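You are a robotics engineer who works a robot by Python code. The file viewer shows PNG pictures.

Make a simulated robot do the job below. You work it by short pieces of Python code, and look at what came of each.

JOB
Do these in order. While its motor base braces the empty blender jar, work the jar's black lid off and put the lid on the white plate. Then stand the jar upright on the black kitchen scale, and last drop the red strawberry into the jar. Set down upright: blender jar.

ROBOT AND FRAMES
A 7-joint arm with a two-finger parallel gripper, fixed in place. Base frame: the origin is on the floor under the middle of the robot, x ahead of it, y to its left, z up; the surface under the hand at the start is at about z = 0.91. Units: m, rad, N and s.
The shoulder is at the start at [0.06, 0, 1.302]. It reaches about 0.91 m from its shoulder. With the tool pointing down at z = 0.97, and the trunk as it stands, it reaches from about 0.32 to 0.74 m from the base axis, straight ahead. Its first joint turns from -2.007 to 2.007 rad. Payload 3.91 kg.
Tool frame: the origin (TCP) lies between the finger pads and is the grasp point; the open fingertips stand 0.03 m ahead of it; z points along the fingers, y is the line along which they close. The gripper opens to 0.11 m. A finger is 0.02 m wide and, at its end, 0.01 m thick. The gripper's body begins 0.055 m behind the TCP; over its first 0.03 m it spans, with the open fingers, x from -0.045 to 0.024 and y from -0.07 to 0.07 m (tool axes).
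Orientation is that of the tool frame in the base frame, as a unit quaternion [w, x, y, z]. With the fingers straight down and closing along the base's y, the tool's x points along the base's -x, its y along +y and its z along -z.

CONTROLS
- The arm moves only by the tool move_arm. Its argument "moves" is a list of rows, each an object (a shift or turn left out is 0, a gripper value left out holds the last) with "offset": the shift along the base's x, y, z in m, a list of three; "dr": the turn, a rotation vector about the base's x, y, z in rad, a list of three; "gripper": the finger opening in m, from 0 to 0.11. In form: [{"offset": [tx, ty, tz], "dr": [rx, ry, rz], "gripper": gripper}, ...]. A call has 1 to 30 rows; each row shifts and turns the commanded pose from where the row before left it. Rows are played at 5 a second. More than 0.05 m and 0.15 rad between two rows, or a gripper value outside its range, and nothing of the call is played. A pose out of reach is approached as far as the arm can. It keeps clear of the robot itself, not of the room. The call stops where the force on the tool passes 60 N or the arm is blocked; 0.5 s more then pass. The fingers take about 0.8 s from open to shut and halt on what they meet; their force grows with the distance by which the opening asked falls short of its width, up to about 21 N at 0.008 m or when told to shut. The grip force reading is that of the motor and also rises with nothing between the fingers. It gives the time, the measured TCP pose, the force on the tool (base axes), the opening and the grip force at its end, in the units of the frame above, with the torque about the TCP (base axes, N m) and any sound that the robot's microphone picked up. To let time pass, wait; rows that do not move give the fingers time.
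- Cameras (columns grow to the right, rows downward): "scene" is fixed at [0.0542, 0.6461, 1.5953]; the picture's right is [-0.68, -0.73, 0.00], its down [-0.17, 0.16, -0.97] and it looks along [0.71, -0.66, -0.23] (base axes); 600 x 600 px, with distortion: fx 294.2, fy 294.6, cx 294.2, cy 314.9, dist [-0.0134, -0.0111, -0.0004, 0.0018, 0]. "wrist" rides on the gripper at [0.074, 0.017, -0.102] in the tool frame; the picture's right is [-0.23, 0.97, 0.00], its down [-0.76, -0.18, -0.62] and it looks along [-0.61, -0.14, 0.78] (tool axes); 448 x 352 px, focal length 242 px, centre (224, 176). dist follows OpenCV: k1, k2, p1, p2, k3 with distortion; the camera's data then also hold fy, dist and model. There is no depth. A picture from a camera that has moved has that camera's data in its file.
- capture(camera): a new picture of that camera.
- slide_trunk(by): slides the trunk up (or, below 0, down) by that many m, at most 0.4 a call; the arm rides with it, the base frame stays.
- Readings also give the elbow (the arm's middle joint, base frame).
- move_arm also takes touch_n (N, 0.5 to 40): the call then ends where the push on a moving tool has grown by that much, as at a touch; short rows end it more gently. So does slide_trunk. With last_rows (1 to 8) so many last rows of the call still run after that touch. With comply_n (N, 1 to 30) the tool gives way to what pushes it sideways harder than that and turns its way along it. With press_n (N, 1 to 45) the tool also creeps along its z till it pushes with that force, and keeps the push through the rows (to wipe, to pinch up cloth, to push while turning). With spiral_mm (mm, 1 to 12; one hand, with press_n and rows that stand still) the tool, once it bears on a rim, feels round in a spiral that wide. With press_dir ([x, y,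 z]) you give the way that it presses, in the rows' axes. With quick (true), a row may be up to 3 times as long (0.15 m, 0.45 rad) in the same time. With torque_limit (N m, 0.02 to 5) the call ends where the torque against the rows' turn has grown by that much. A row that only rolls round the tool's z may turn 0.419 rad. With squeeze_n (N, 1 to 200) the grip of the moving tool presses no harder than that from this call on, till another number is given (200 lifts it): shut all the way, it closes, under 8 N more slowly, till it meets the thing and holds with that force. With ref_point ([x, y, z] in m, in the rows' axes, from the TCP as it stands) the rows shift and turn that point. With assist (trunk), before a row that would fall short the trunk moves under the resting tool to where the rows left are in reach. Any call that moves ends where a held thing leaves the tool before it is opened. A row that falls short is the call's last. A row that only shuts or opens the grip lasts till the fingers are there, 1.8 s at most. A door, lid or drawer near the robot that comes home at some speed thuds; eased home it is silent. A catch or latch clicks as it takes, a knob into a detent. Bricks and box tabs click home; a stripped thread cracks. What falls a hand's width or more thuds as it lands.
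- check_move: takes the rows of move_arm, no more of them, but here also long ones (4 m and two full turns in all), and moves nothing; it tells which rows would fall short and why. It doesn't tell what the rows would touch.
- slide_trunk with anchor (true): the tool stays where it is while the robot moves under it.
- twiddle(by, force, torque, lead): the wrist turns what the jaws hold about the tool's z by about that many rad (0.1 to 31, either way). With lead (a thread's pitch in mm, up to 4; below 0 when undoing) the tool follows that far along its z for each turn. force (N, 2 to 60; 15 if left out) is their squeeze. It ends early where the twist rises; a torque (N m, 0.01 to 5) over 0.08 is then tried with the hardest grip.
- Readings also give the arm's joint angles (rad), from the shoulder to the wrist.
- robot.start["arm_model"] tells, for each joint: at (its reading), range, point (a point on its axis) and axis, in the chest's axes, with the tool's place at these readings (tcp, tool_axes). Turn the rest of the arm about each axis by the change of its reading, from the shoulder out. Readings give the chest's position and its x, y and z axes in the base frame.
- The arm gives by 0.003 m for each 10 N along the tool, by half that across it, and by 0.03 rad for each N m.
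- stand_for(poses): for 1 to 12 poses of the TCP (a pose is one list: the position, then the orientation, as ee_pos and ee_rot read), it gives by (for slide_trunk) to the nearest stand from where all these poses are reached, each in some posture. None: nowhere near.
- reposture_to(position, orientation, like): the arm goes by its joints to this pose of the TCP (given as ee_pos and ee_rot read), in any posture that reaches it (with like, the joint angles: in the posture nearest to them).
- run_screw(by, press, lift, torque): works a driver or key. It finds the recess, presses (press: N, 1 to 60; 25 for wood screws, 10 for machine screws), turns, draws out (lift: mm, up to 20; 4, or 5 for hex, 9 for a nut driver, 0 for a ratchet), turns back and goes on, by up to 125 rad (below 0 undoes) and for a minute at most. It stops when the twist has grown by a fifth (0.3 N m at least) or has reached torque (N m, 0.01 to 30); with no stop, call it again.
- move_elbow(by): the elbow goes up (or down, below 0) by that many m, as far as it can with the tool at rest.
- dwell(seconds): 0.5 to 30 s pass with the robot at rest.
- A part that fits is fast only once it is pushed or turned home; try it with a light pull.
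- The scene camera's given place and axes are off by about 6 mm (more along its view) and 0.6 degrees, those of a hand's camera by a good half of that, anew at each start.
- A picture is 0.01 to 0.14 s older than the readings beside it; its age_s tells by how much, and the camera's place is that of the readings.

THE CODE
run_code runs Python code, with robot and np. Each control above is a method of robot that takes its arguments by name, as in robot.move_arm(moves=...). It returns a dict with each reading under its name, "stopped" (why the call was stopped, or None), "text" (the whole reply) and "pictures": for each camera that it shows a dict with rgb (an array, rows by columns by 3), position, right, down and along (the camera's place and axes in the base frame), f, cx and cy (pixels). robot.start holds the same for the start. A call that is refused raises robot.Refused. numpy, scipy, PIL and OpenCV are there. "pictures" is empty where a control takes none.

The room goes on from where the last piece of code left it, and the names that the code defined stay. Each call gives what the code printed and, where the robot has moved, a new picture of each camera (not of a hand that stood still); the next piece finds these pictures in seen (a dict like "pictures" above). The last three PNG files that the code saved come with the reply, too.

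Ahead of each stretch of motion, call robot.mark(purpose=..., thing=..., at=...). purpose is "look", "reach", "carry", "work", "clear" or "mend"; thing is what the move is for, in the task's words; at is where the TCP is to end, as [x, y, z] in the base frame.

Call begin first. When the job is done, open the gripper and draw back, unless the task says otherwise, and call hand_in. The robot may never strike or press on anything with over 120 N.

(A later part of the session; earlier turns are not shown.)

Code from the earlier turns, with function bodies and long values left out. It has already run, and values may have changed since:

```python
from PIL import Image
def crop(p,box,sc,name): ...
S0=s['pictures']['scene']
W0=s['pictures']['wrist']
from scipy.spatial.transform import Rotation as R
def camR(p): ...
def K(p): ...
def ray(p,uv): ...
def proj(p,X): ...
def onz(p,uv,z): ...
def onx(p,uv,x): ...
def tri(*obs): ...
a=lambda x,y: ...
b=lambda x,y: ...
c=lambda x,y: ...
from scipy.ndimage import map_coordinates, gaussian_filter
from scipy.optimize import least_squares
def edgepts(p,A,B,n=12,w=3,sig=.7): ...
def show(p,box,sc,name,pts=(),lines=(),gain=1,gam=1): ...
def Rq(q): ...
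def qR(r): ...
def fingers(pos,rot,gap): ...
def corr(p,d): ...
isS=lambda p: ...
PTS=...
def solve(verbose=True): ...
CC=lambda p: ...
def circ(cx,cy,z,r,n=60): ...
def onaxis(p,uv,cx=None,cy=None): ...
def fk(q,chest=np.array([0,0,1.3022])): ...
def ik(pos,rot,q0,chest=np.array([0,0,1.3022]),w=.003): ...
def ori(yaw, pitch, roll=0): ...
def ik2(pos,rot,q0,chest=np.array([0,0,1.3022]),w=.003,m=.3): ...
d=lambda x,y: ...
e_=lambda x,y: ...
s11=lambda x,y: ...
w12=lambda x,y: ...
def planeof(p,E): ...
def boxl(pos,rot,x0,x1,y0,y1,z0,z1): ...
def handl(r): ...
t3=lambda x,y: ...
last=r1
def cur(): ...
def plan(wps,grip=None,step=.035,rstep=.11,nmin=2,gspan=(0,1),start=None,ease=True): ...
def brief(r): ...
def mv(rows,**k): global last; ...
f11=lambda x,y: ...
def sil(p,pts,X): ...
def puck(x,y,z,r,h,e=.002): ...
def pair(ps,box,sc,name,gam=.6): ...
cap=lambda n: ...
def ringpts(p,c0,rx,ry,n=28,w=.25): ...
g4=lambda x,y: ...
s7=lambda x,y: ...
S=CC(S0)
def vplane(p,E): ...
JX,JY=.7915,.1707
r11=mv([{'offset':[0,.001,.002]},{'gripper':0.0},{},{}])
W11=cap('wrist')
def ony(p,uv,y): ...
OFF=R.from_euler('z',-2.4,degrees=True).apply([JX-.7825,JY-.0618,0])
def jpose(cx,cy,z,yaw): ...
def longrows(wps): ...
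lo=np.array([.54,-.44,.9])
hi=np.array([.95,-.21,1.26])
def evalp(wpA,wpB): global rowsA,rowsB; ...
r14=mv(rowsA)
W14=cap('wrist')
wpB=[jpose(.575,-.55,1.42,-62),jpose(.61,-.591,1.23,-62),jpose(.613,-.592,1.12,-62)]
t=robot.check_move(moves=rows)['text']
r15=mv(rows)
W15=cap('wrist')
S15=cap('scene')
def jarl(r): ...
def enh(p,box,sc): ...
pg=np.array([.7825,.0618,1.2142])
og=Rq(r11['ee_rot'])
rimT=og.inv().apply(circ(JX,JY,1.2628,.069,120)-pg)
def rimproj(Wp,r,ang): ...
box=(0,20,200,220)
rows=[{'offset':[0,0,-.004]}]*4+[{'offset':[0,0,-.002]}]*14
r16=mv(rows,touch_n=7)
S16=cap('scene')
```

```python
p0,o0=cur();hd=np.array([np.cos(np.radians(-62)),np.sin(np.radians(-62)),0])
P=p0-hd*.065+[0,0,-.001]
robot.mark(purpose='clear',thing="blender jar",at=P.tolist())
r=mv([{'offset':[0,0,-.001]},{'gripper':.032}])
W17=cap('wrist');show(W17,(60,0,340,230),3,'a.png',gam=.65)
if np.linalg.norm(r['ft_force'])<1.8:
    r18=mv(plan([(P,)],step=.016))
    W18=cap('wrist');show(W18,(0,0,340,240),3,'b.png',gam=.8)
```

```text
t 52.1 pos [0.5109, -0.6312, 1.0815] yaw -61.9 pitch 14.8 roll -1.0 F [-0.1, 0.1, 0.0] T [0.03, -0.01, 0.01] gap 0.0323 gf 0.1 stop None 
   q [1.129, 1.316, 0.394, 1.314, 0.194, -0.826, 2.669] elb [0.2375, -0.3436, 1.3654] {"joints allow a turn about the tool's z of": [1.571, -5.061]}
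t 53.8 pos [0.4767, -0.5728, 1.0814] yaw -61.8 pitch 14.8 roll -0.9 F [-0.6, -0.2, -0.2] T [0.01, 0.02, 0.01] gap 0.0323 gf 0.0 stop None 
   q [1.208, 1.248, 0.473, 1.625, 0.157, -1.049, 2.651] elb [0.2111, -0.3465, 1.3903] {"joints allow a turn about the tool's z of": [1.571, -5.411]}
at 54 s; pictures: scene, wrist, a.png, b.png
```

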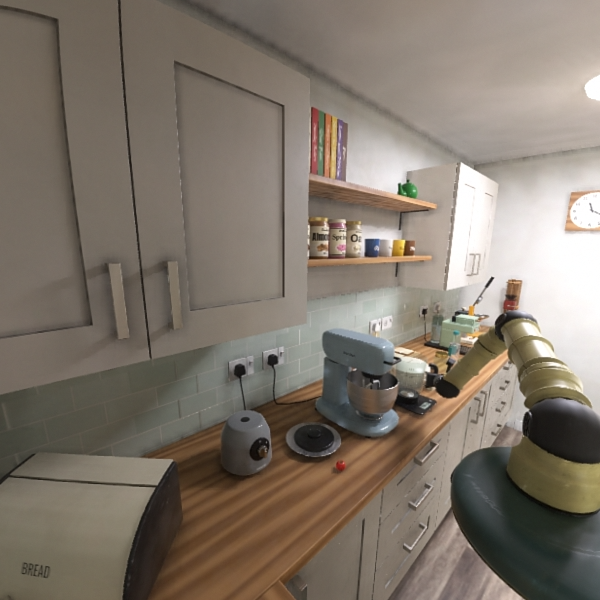

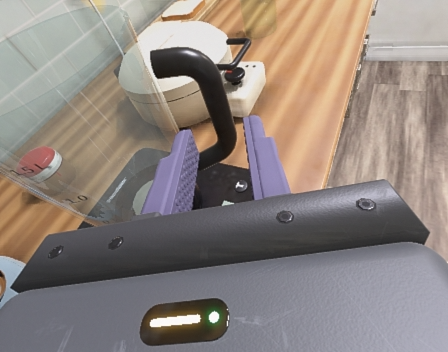

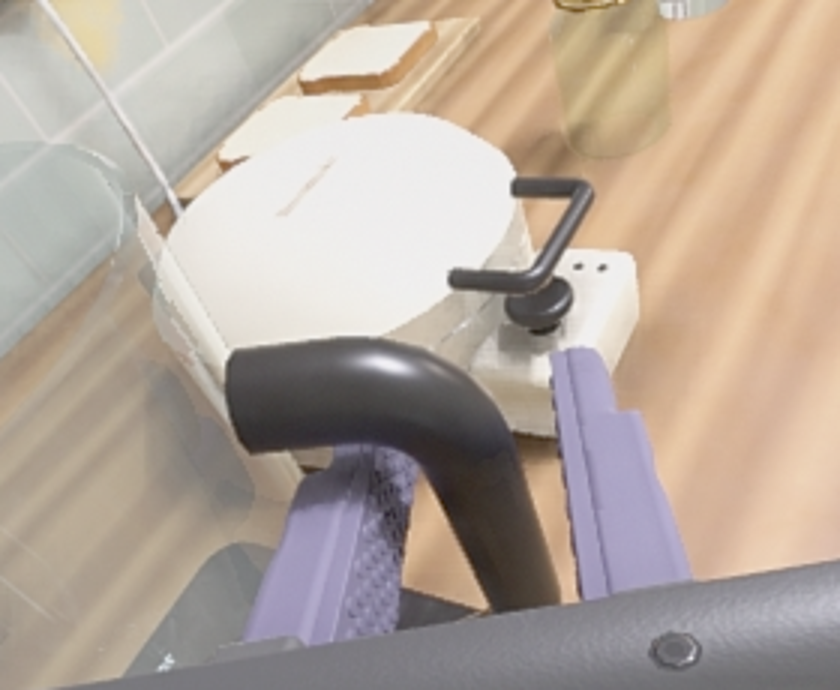

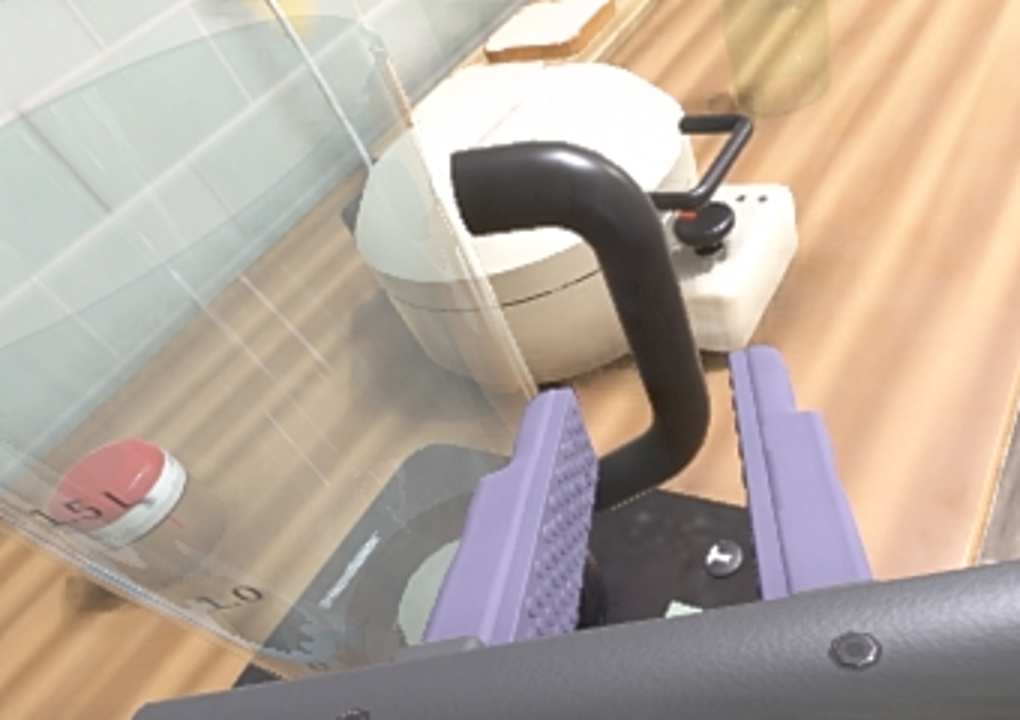

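```python
V18=CC(W18)
o=least_squares(lambda x:sil(V18,[t3(0,120),t3(200,40),t3(330,17),t3(385,50),t3(330,110),t3(230,205),t3(0,348)],circ(*x,.069)),[.612,-.592,1.131]);print('rim',o.x,o.fun);RIM=o.x
def grid(x0,x1,y0,y1,z0,z1,n=5): return np.array([[x,y,z] for x in np.linspace(x0,x1,n) for y in np.linspace(y0,y1,2*n) for z in np.linspace(z0,z1,n)])
HAND=np.vstack([grid(-.01,.01,-.048,.048,-.05,.03),grid(-.045,.024,-.065,.065,-.12,-.055),grid(.06,.11,0,.04,-.14,-.09),grid(-.045,.045,-.045,.045,-.25,-.12)])
def clear(ps,os_):
    q=np.array(last['joint angles'])
    for i in range(0,len(ps),2):
        X=os_[i].apply(HAND)+ps[i];rr=np.hypot(X[:,0]-.612,X[:,1]+.592)
        dj=np.hypot(np.abs(rr-.067),np.maximum(0,X[:,2]-1.132)).min()
        q,e=ik2(ps[i],os_[i],q)
        print(ps[i].round(3),'mixer %.3f'%np.linalg.norm(np.maximum(0,np.maximum(lo-X,X-hi)),axis=1).min(),'jar %.3f'%dj,q.round(2),round(e,3))
B0=np.array([.551,-.031,.924]);OB=ori(-20,60);PB=B0-OB.apply([0,0,.11])
wp=[([.425,-.47,1.10],ori(-58,28)),([.42,-.25,1.08],ori(-42,52)),([.46,-.06,1.05],ori(-24,60)),(PB,OB)]
rows=plan(wp,grip=.064,gspan=(.2,.8),step=.036);print(PB,len(rows),robot.check_move(moves=rows)['text']);clear(plan.ps,plan.os)
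```

```text
rim [ 0.6142 -0.5893  1.1319] [ 0.9196 -1.9221 -1.5616  3.6116 -3.5057 -1.9581  1.6108]
[ 0.4993 -0.0122  1.0193] 19 every row is in reach
[ 0.477 -0.573  1.081] mixer 0.054 jar 0.012 [ 1.21  1.25  0.47  1.62  0.15 -1.05  2.65] 0.0
[ 0.455 -0.543  1.09 ] mixer 0.059 jar 0.042 [ 1.24  1.17  0.48  1.79  0.18 -1.06  2.65] 0.0
[ 0.426 -0.479  1.1  ] mixer 0.070 jar 0.103 [ 1.26  1.04  0.5   2.04  0.24 -1.04  2.65] 0.0
[ 0.423 -0.411  1.098] mixer 0.061 jar 0.160 [ 1.22  0.97  0.52  2.2   0.31 -1.    2.62] 0.0
[ 0.421 -0.34   1.091] mixer 0.064 jar 0.220 [ 1.16  0.92  0.55  2.33  0.39 -0.96  2.6 ] 0.0
[ 0.42  -0.268  1.082] mixer 0.067 jar 0.273 [ 1.07  0.89  0.58  2.42  0.49 -0.9   2.58] 0.0
[ 0.424 -0.197  1.074] mixer 0.076 jar 0.327 [ 0.95  0.9   0.62  2.5   0.56 -0.94  2.57] 0.0
[ 0.438 -0.125  1.064] mixer 0.088 jar 0.379 [ 0.79  0.94  0.66  2.5   0.66 -0.96  2.55] 0.003
[ 0.459 -0.061  1.05 ] mixer 0.105 jar 0.425 [ 0.65  0.98  0.69  2.45  0.74 -0.95  2.51] 0.0
[ 0.491 -0.02   1.025] mixer 0.136 jar 0.458 [ 0.52  1.07  0.69  2.34  0.77 -0.95  2.47] 0.0
at 54 s; pictures: scene, wrist
```

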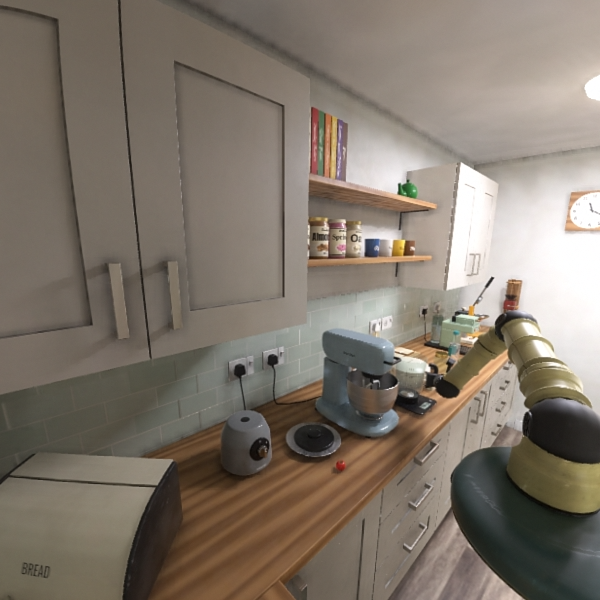

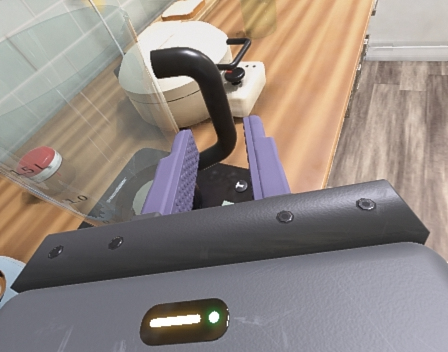

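```python
wp=[([.43,-.47,1.10],ori(-58,28)),([.435,-.25,1.08],ori(-42,55)),([.475,-.07,1.05],ori(-24,60)),(PB,OB)]
rows=plan(wp,grip=.064,gspan=(.2,.8),step=.036);t=robot.check_move(moves=rows)['text'];assert 'every row' in t
robot.mark(purpose='reach',thing="red strawberry",at=PB.tolist())
r19=mv(rows)
W19=cap('wrist');S19=cap('scene');show(W19,(140,30,320,200),6,'a.png',gam=.8);show(S19,(290,400,400,490),9,'b.png',gam=.8)
```

```text
t 58.1 pos [0.4994, -0.012, 1.0171] yaw -20.5 pitch 59.8 roll 0.2 F [0.0, 0.9, -0.7] T [-0.01, 0.0, -0.01] gap 0.0643 gf 0.1 stop None 
   q [0.49, 1.087, 0.677, 2.307, 0.78, -0.953, 2.471] elb [0.3881, -0.1482, 1.4536] {"joints allow a turn about the tool's z of": [1.222, -6.283]}
at 58 s; pictures: scene, wrist, a.png, b.png
```

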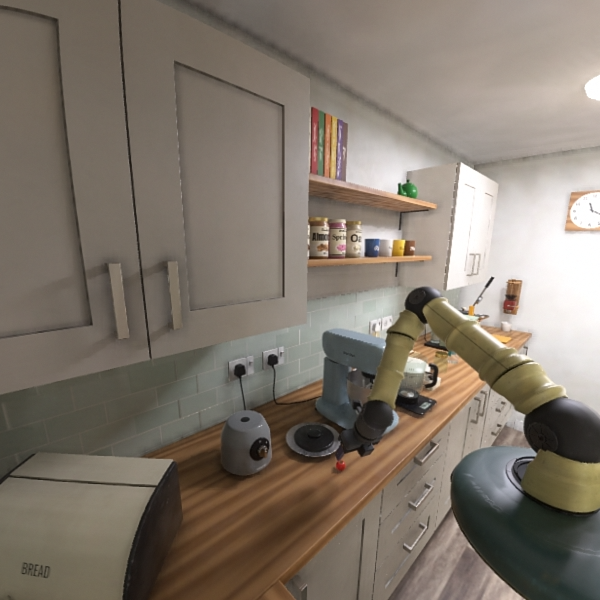

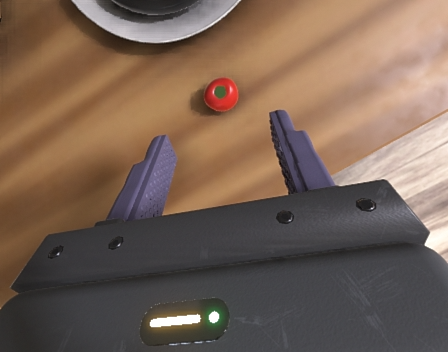

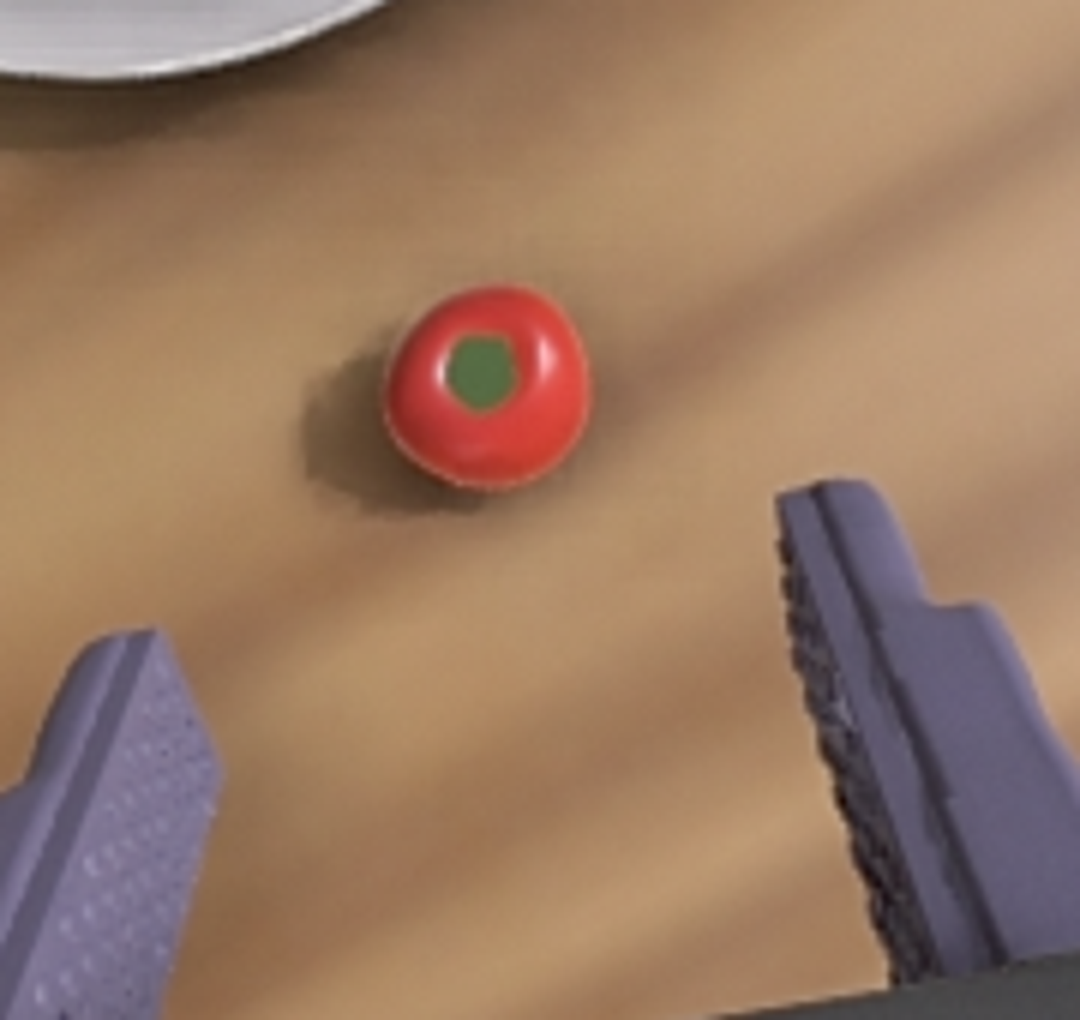

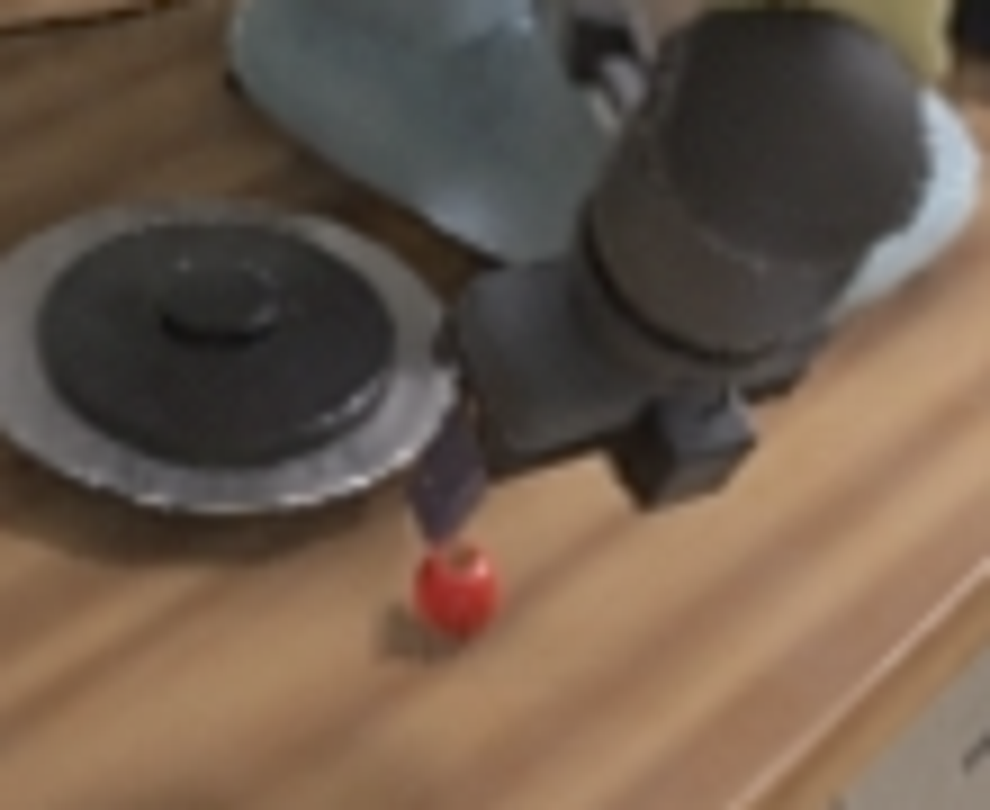

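```python
h6=lambda x,y:(140+x/6-.5,30+y/6-.5)
PTS['berry']=[(S0,a(905,873)),(W0,c(638,196)),(W19,h6(489,389))]
PTS['berrytop']=[(S0,(325+392/24-.5,450+283/24-.5)),(W19,h6(481,372))]
XC=solve(False);S=CC(S0);V19=CC(W19)
for i,n in enumerate(PTS):
    if 'berry' in n: print(n,XC[15+3*i:18+3*i])
print(XC[12:15]);B=XC[15:18]
print('dia',np.linalg.norm(onz(V19,h6(384,400),B[2])-onz(V19,h6(591,375),B[2])),np.linalg.norm(onz(V19,h6(500,285),B[2])-onz(V19,h6(490,491),B[2])))
p0,o0=cur();print(o0.inv().apply(B-p0))
print('bottom',onaxis(S,(325+395/24-.5,450+505/24-.5),B[0],B[1]))
```

```text
berry [ 0.55   -0.0299  0.9199]
berrytop [ 0.5496 -0.0303  0.9336]
[0.0032 0.907  1.0465]
dia 0.03154560193876439 0.029777904731531732
[-0.0025 -0.0013  0.111 ]
bottom (array([ 0.5476, -0.0316,  0.8988]), np.float64(0.0029051402685375946))
at 58 s; pictures: none, as the robot has not moved
```

```python
B=np.array([.55,-.030,.922]);PG=B-OB.apply([0,0,.0212]);print(PG)
robot.mark(purpose='reach',thing="red strawberry",at=PG.tolist())
r20=mv(plan([(PG,OB)],grip=.05,gspan=(0,.6),step=.005,ease=False),touch_n=3)
W20=cap('wrist');show(W20,(140,70,320,220),5,'a.png',gam=.8)
```

```text
[ 0.54   -0.0264  0.9404]
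t 62.5 pos [0.5413, -0.0264, 0.9405] yaw -19.9 pitch 60.2 roll -0.0 F [0.7, 0.5, 1.3] T [0.03, -0.04, -0.01] gap 0.0502 gf 0.0 stop stopped in row 18: the force on the tool changed by as much as was asked; the commanded pose now lies on the row's line, as far along as the tool got 
   q [0.476, 1.278, 0.597, 2.072, 0.689, -0.888, 2.405] elb [0.4081, -0.1599, 1.3841] {"joints allow a turn about the tool's z of": [1.222, -6.283], 'stopped in row 18': "the force on the tool changed by as much as was asked; the commanded pose now lies on the row's line, as far along as the tool got"}
at 63 s; pictures: scene, wrist, a.png
```

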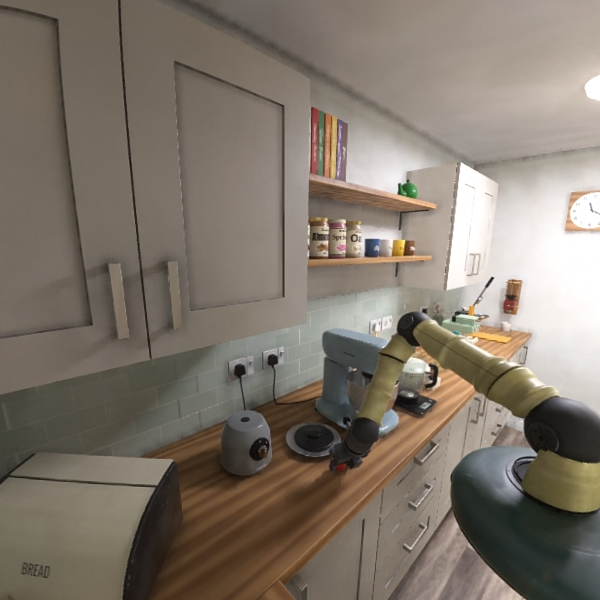

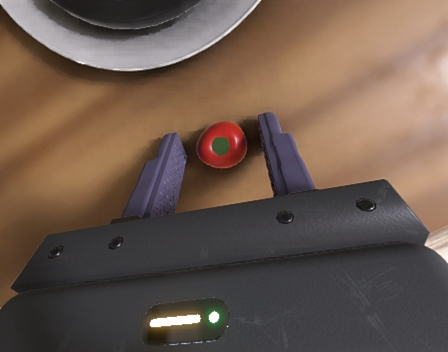

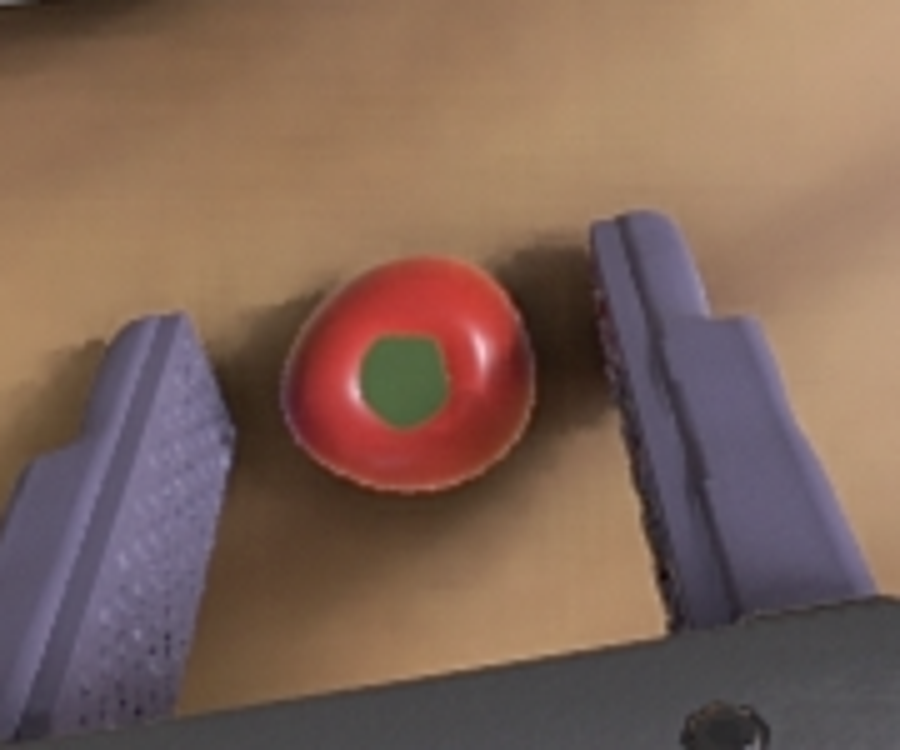

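```python
r21=mv([{'offset':[0,0,.0015]},{'gripper':0.0}],squeeze_n=4)
W21=cap('wrist');show(W21,(140,70,320,220),5,'a.png',gam=.8)
OD=ori(-50,55);BD=np.array([.607,-.584,1.113]);PD=BD-OD.apply([0,0,.021])
PA=PD+[-.004,.005,.075]
wp=[([.515,-.04,1.02],ori(-22,60)),([.44,-.24,1.14],ori(-42,58)),([.455,-.45,1.21],ori(-53,55)),([.53,-.545,1.215],ori(-52,55)),(PA,OD)]
rows=plan(wp,step=.034);ps,os_=plan.ps,plan.os;print(PD,len(rows),robot.check_move(moves=rows)['text']);clear(ps,os_)
print(robot.check_move(moves=longrows(wp+[(PD,OD)]))['text'],ik2(PD,OD,np.array([.8,1.1,0,1,.3,.4,2.6])))
```

```text
t 65.0 pos [0.5421, -0.0261, 0.9421] yaw -19.8 pitch 60.2 roll -0.0 F [-0.2, -0.4, -0.1] T [-0.03, -0.02, 0.02] gap 0.0288 gf 2.8 stop None 
   q [0.478, 1.274, 0.599, 2.075, 0.691, -0.888, 2.403] elb [0.4082, -0.1551, 1.3861] {"joints allow a turn about the tool's z of": [1.222, -6.283]}
[ 0.5993 -0.5748  1.1302] 24 every row is in reach
[ 0.542 -0.026  0.942] mixer 0.128 jar 0.445 [ 0.48  1.28  0.6   2.07  0.69 -0.89  2.4 ] 0.0
[ 0.531 -0.029  0.977] mixer 0.126 jar 0.443 [ 0.5   1.19  0.62  2.15  0.74 -0.89  2.41] 0.0
[ 0.509 -0.046  1.032] mixer 0.108 jar 0.429 [ 0.56  1.04  0.66  2.28  0.81 -0.88  2.44] 0.0
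[ 0.483 -0.088  1.07 ] mixer 0.072 jar 0.398 [ 0.66  0.91  0.68  2.38  0.84 -0.85  2.47] 0.0
[ 0.457 -0.15   1.103] mixer 0.055 jar 0.354 [ 0.82  0.79  0.66  2.43  0.83 -0.75  2.46] 0.0
[ 0.441 -0.217  1.13 ] mixer 0.051 jar 0.304 [ 0.96  0.68  0.62  2.39  0.84 -0.61  2.4 ] 0.0
[ 0.441 -0.279  1.157] mixer 0.048 jar 0.255 [ 1.01  0.61  0.53  2.29  0.91 -0.45  2.29] 0.0
[ 0.444 -0.345  1.183] mixer 0.044 jar 0.207 [ 0.98  0.56  0.36  2.14  1.07 -0.27  2.11] 0.0
[ 0.45  -0.41   1.203] mixer 0.037 jar 0.160 [ 1.05  0.6   0.35  1.96  1.53 -0.23  1.6 ] 0.0
[ 0.461 -0.47   1.211] mixer 0.033 jar 0.113 [ 1.2   0.71  0.52  1.76  1.81 -0.35  1.23] 0.0
[ 0.506 -0.527  1.215] mixer 0.016 jar 0.066 [ 1.24  0.9   0.67  1.44  1.97 -0.53  0.9 ] 0.0
[ 0.562 -0.56   1.212] mixer 0.012 jar 0.049 [ 1.15  1.08  0.75  1.09  2.06 -0.68  0.67] 0.0
[ 0.595 -0.57   1.205] mixer 0.015 jar 0.045 [ 1.07  1.18  0.78  0.86  2.09 -0.77  0.55] 0.0
every row is in reach (array([ 0.5365,  1.3159, -0.8204,  0.8434,  1.1075,  0.6631,  2.702 ]), np.float64(0.0005992583388839274))
at 65 s; pictures: scene, wrist, a.png
```

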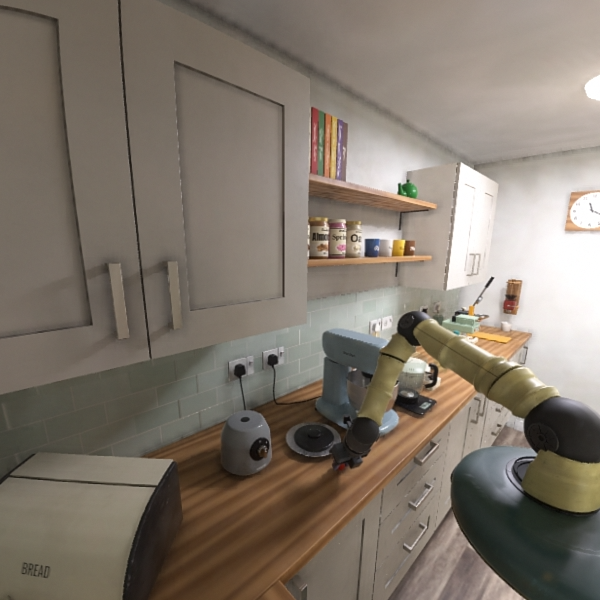

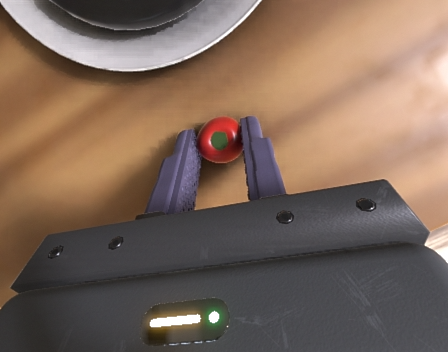

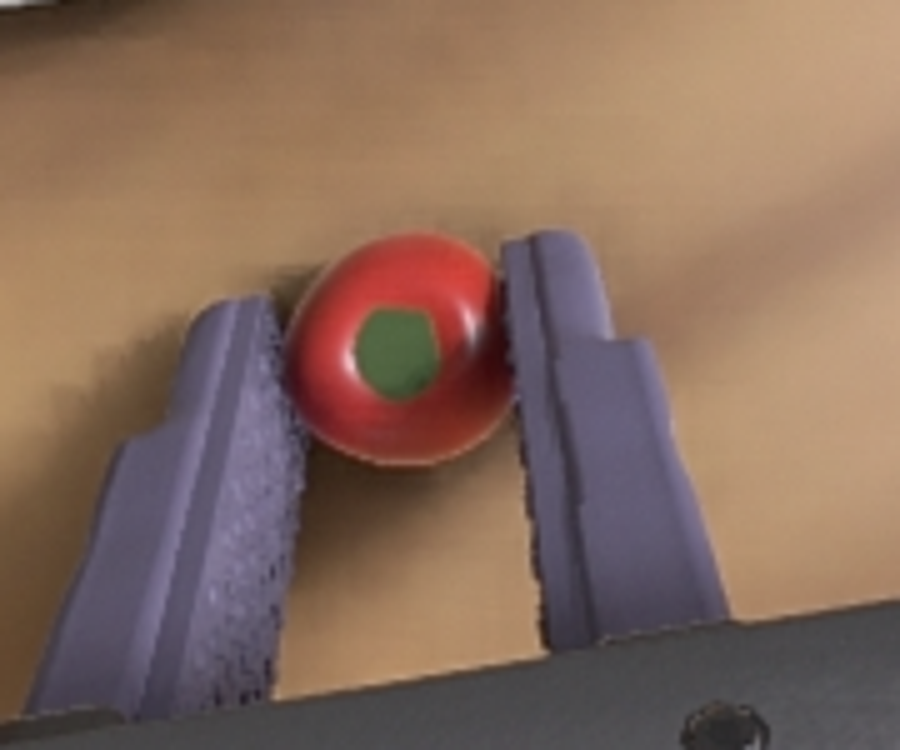

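```python
OD=ori(-50,50);BD=np.array([.609,-.586,1.115]);PD=BD-OD.apply([0,0,.023])
PA=PD+[-.004,.005,.06]
wp=[([.52,-.04,1.02],ori(-22,60)),([.44,-.25,1.12],ori(-45,54)),([.455,-.46,1.19],ori(-55,49)),([.525,-.555,1.205],ori(-53,49)),(PA,OD)]
rows=plan(wp,step=.031);ps,os_=plan.ps,plan.os;t=robot.check_move(moves=rows)['text'];print(PD,len(rows),t);clear(ps,os_)
assert 'every row' in t
robot.mark(purpose='carry',thing="red strawberry",at=PD.tolist())
r22=mv(rows)
W22=cap('wrist');S22=cap('scene');V22=CC(W22)
L=[circ(.613,-.591,1.132,.069),circ(.613,-.591,.957,.031)]
show(W22,(0,0,448,260),3,'a.png',gam=.8,lines=[proj(V22,l) for l in L]);show(S22,(350,300,480,430),7,'b.png',gam=.8)
```

```text
[ 0.5995 -0.5747  1.1326] 26 every row is in reach
[ 0.542 -0.026  0.942] mixer 0.128 jar 0.445 [ 0.48  1.28  0.6   2.07  0.69 -0.89  2.4 ] 0.0
[ 0.534 -0.029  0.976] mixer 0.126 jar 0.443 [ 0.49  1.19  0.62  2.14  0.74 -0.88  2.41] 0.0
[ 0.517 -0.043  1.026] mixer 0.111 jar 0.431 [ 0.54  1.05  0.66  2.25  0.81 -0.87  2.42] 0.0
[ 0.493 -0.08   1.058] mixer 0.078 jar 0.404 [ 0.63  0.96  0.67  2.35  0.82 -0.89  2.49] 0.0
[ 0.466 -0.137  1.082] mixer 0.060 jar 0.363 [ 0.77  0.87  0.66  2.42  0.78 -0.87  2.52] 0.0
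[ 0.446 -0.201  1.103] mixer 0.052 jar 0.315 [ 0.92  0.8   0.63  2.42  0.74 -0.8   2.52] 0.0
[ 0.44  -0.261  1.124] mixer 0.048 jar 0.270 [ 1.01  0.73  0.6   2.36  0.75 -0.7   2.48] 0.0
[ 0.442 -0.32   1.147] mixer 0.045 jar 0.223 [ 1.07  0.68  0.54  2.26  0.77 -0.57  2.4 ] 0.0
[ 0.446 -0.38   1.168] mixer 0.040 jar 0.177 [ 1.09  0.66  0.45  2.12  0.84 -0.43  2.3 ] 0.0
[ 0.452 -0.438  1.185] mixer 0.033 jar 0.130 [ 1.06  0.67  0.33  1.96  0.95 -0.31  2.19] 0.0
[ 0.468 -0.495  1.197] mixer 0.030 jar 0.085 [ 0.88  0.72  0.03  1.75  1.06 -0.08  2.13] 0.0
[ 0.51  -0.546  1.204] mixer 0.022 jar 0.047 [ 0.66  0.86 -0.35  1.45  0.94  0.22  2.41] 0.0
[ 0.563 -0.566  1.2  ] mixer 0.002 jar 0.039 [ 0.59  1.02 -0.5   1.17  0.87  0.4   2.61] 0.0
[ 0.595 -0.57   1.193] mixer 0.002 jar 0.035 [ 0.56  1.12 -0.59  1.    0.88  0.5   2.7 ] 0.0
t 70.9 pos [0.5942, -0.5697, 1.1921] yaw -50.2 pitch 49.9 roll 0.1 F [-1.2, -0.2, 0.3] T [0.0, -0.01, -0.01] gap 0.0288 gf 3.5 stop None 
   q [0.518, 1.148, -0.717, 1.0, 1.038, 0.552, 2.63] elb [0.3685, -0.2027, 1.4343] {"joints allow a turn about the tool's z of": [0.349, -6.283]}
at 71 s; pictures: scene, wrist, a.png, b.png
```

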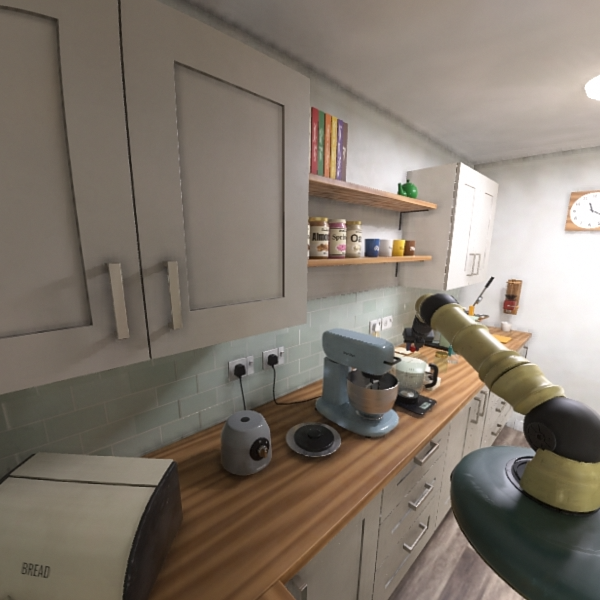

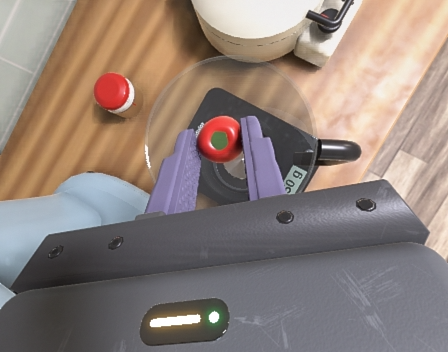

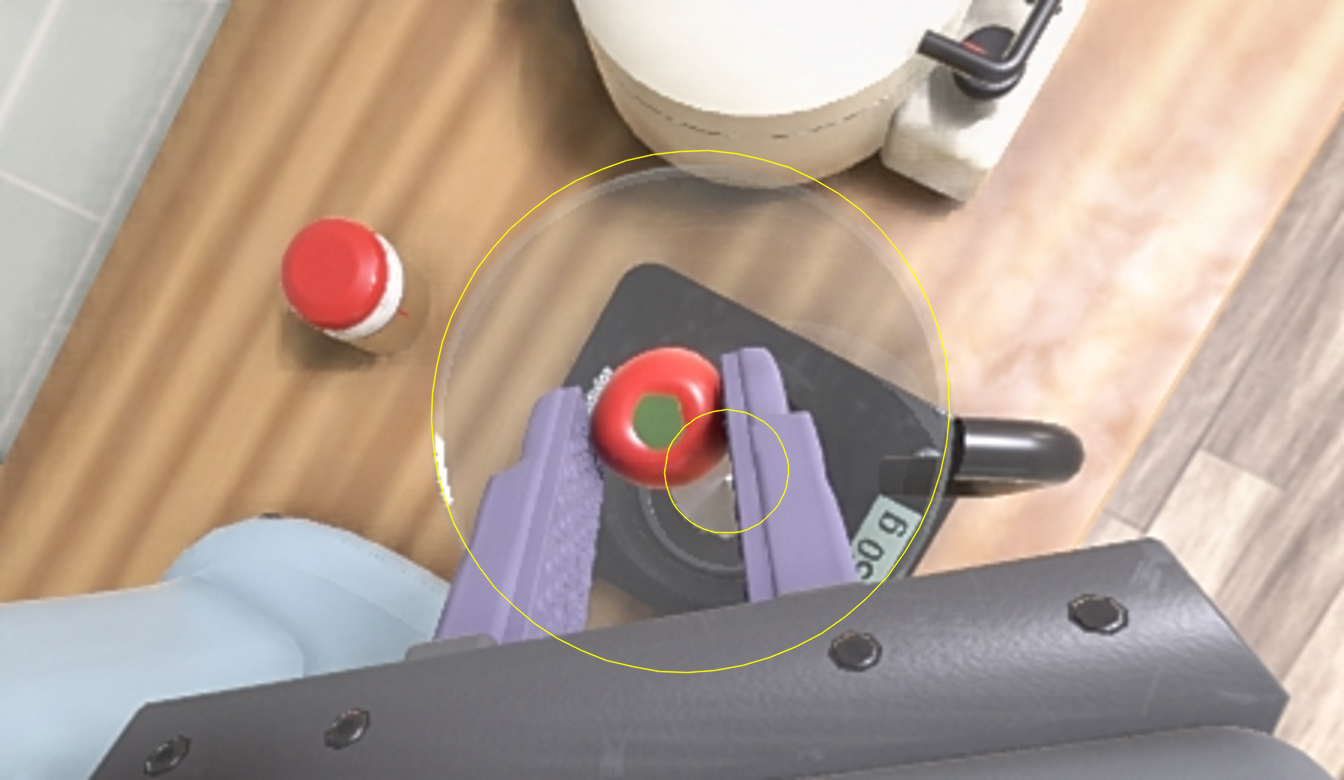

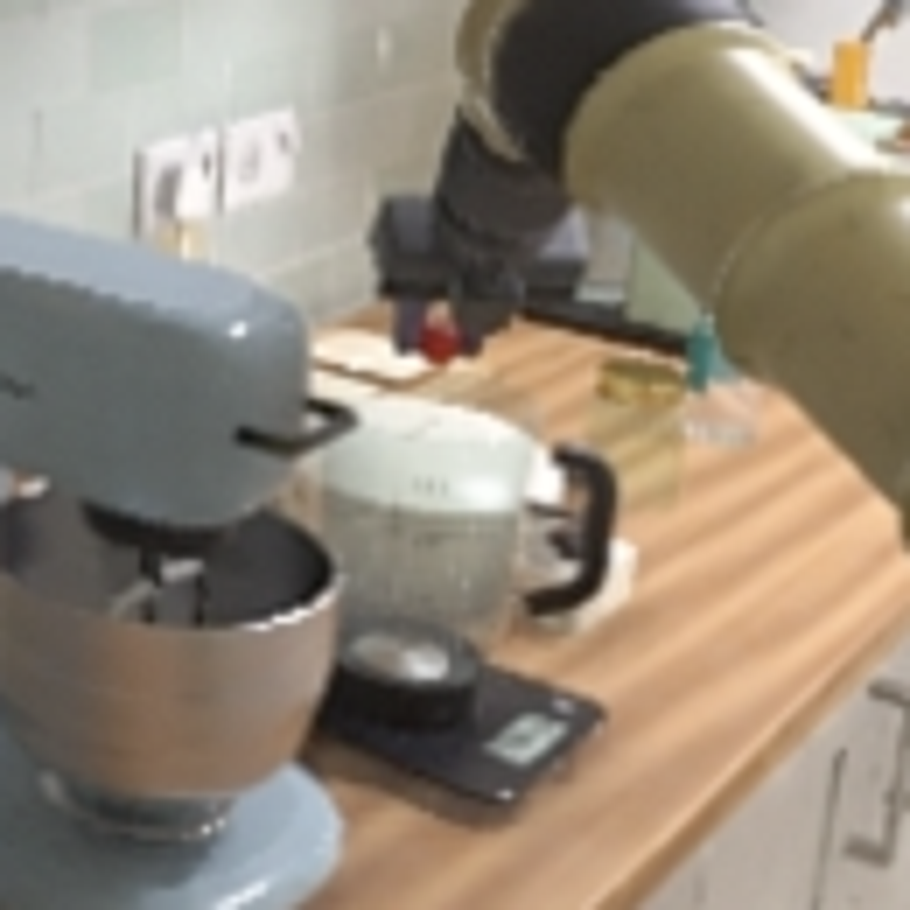

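```python
q,e=ik2(PD,OD,np.array(last['joint angles']));pts=fk(q)[2]
seg=np.vstack([np.linspace(pts[3],pts[5],20),np.linspace(pts[5],PD,20)])
dm=np.linalg.norm(np.maximum(0,np.maximum(np.array([.555,-.40,1.1])-seg,seg-np.array([.9,-.27,1.26]))),axis=1).min();print('axis to mixer head',dm);assert dm>.08
rows=plan([(PD,OD)],step=.005,ease=False);t=robot.check_move(moves=rows)['text'];assert 'every row' in t
r23=mv(rows,touch_n=3)
if r23['stopped'] is None:
    robot.mark(purpose='clear',thing="red strawberry",at=PD.tolist())
    r24=mv([{'gripper':.05},{},{}]);print(r24['text'])
    W24=cap('wrist');show(W24,(100,20,380,230),4,'a.png',gam=.8)
    S24=cap('scene');show(S24,(350,300,480,430),7,'b.png',gam=.8)
```

```text
axis to mixer head 0.08317501986772473
t 73.7 pos [0.5993, -0.5744, 1.1334] yaw -50.1 pitch 49.8 roll 0.1 F [-0.3, 0.3, 0.2] T [-0.01, 0.02, 0.01] gap 0.0288 gf 3.8 stop None 
   q [0.548, 1.239, -0.656, 0.97, 1.079, 0.468, 2.59] elb [0.3707, -0.2145, 1.3995] {"joints allow a turn about the tool's z of": [0.524, -6.283]}
t 74.7 pos [0.5996, -0.5745, 1.133] yaw -50.1 pitch 49.8 roll 0.1 F [0.0, -0.1, 0.4] T [0.01, -0.05, 0.01] gap 0.0497 gf 0.1 stop None 
   q [0.548, 1.241, -0.658, 0.969, 1.079, 0.468, 2.592] elb [0.3695, -0.2147, 1.4007] {'mean force': [0.01, 0.05, 0.11], "joints allow a turn about the tool's z of": [0.524, -6.283]}
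clock: 74.7
ee_pos: [0.5996, -0.5745, 1.133]
ee_rot: [0.146, 0.851, -0.397, 0.311]
ft_force: [0.0, -0.1, 0.4]
mean force: [0.01, 0.05, 0.11]
torque: [0.01, -0.05, 0.01]
finger_gap: 0.0497
grasp_force: 0.1
joint angles: [0.548, 1.241, -0.658, 0.969, 1.079, 0.468, 2.592]
elbow: [0.3695, -0.2147, 1.4007]
joints allow a turn about the tool's z of: [0.524, -6.283]
trunk travel left (down, up): [-0.886, 0.104]
chest position: [0.0001, -0.0007, 1.3009]
chest axes: [[1.0, 0.0001, -0.0002], [-0.0001, 1.0, 0.0001], [0.0002, -0.0001, 1.0]]
at 75 s; pictures: scene, wrist, a.png, b.png
```

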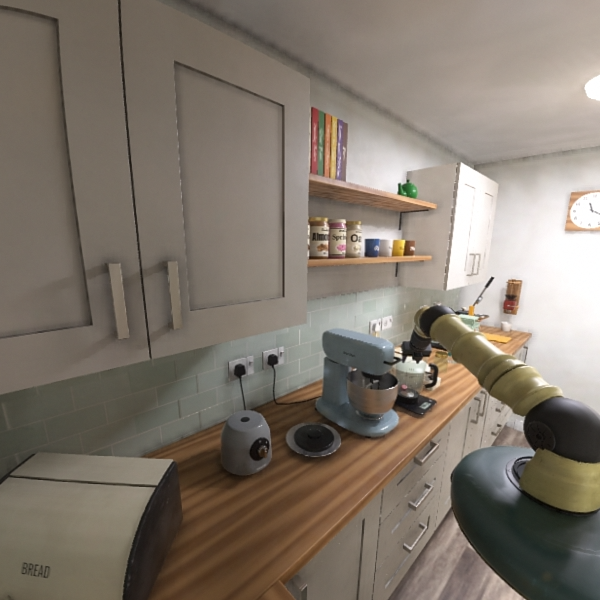

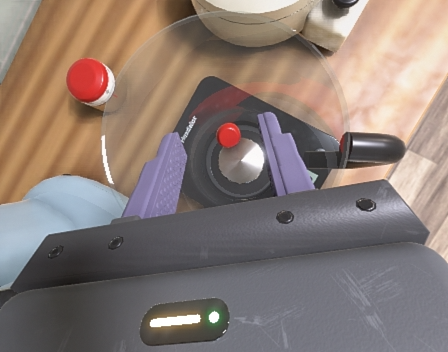

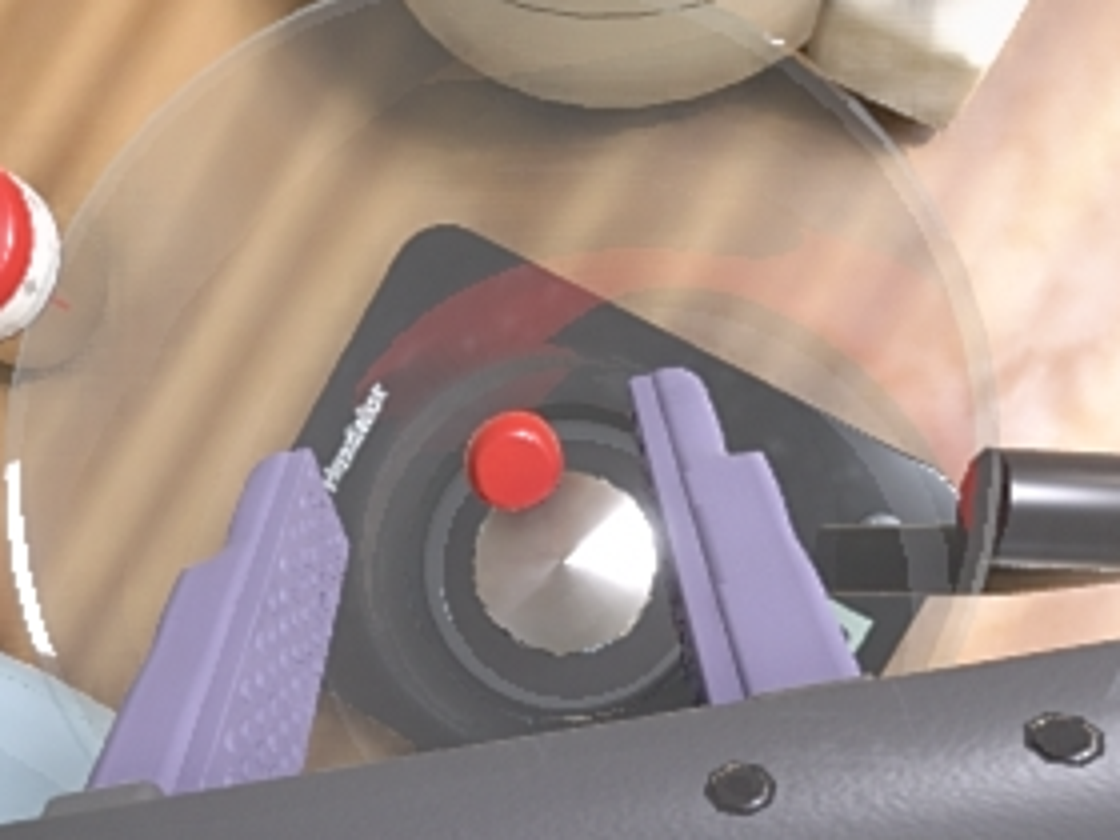

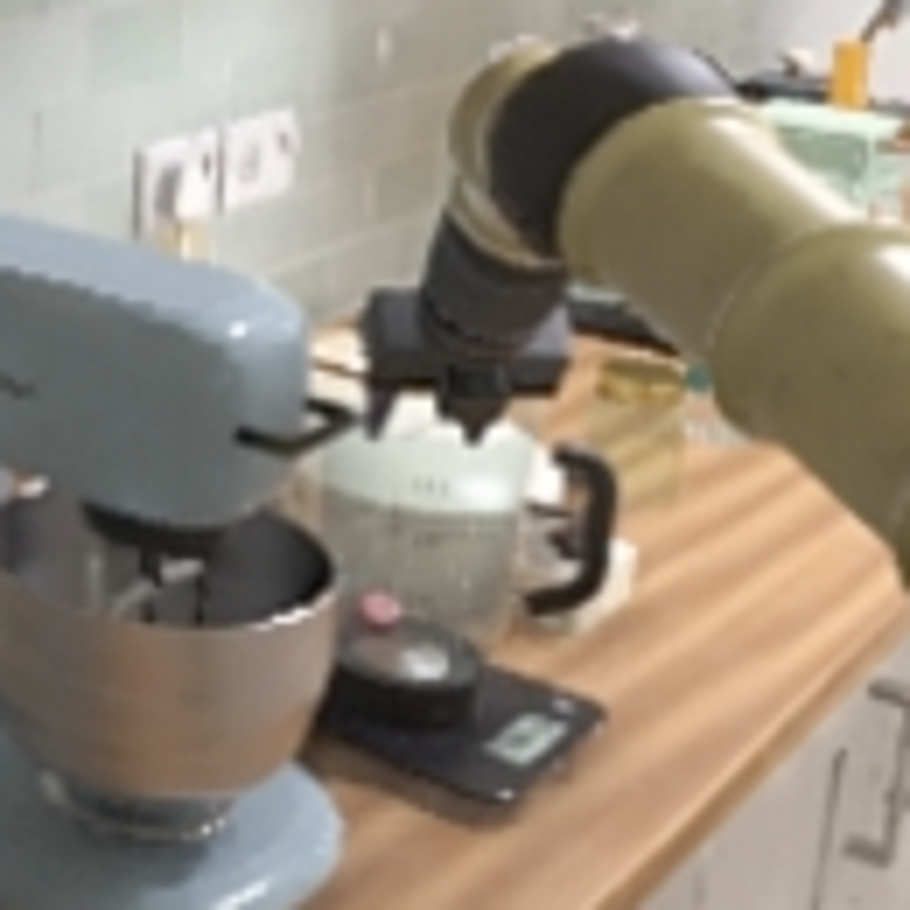

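```python
P=[.545,-.535,1.29]
rows=plan([([.592,-.569,1.195],OD),(P,)],grip=.11,gspan=(.5,1),step=.028);t=robot.check_move(moves=rows)['text'];assert 'every row' in t
robot.mark(purpose='clear',thing="blender jar",at=P)
r25=mv(rows)
W25=cap('wrist');S25=cap('scene');show(W25,(100,20,380,230),4,'a.png',gam=.8)
pair([S0,S25],(200,310,470,490),3,'b.png',gam=.8)
df=np.abs(S25['rgb'].astype(float)*S0['rgb'][:300,:200].mean()/S25['rgb'][:300,:200].mean()-S0['rgb']).mean(2)
Image.fromarray(np.clip(df*4,0,255).astype(np.uint8)).crop((0,290,540,600)).resize((1080,620)).save('c.png')
```

```text
t 76.9 pos [0.5454, -0.534, 1.2884] yaw -50.0 pitch 50.1 roll -0.3 F [-0.5, 0.0, -0.1] T [0.0, 0.0, -0.01] gap 0.1097 gf 0.0 stop None 
   q [0.45, 0.871, -0.731, 1.281, 0.984, 0.572, 2.539] elb [0.3343, -0.1607, 1.5296] {"joints allow a turn about the tool's z of": [0.524, -6.283]}
at 77 s; pictures: scene, wrist, a.png, b.png, c.png
```

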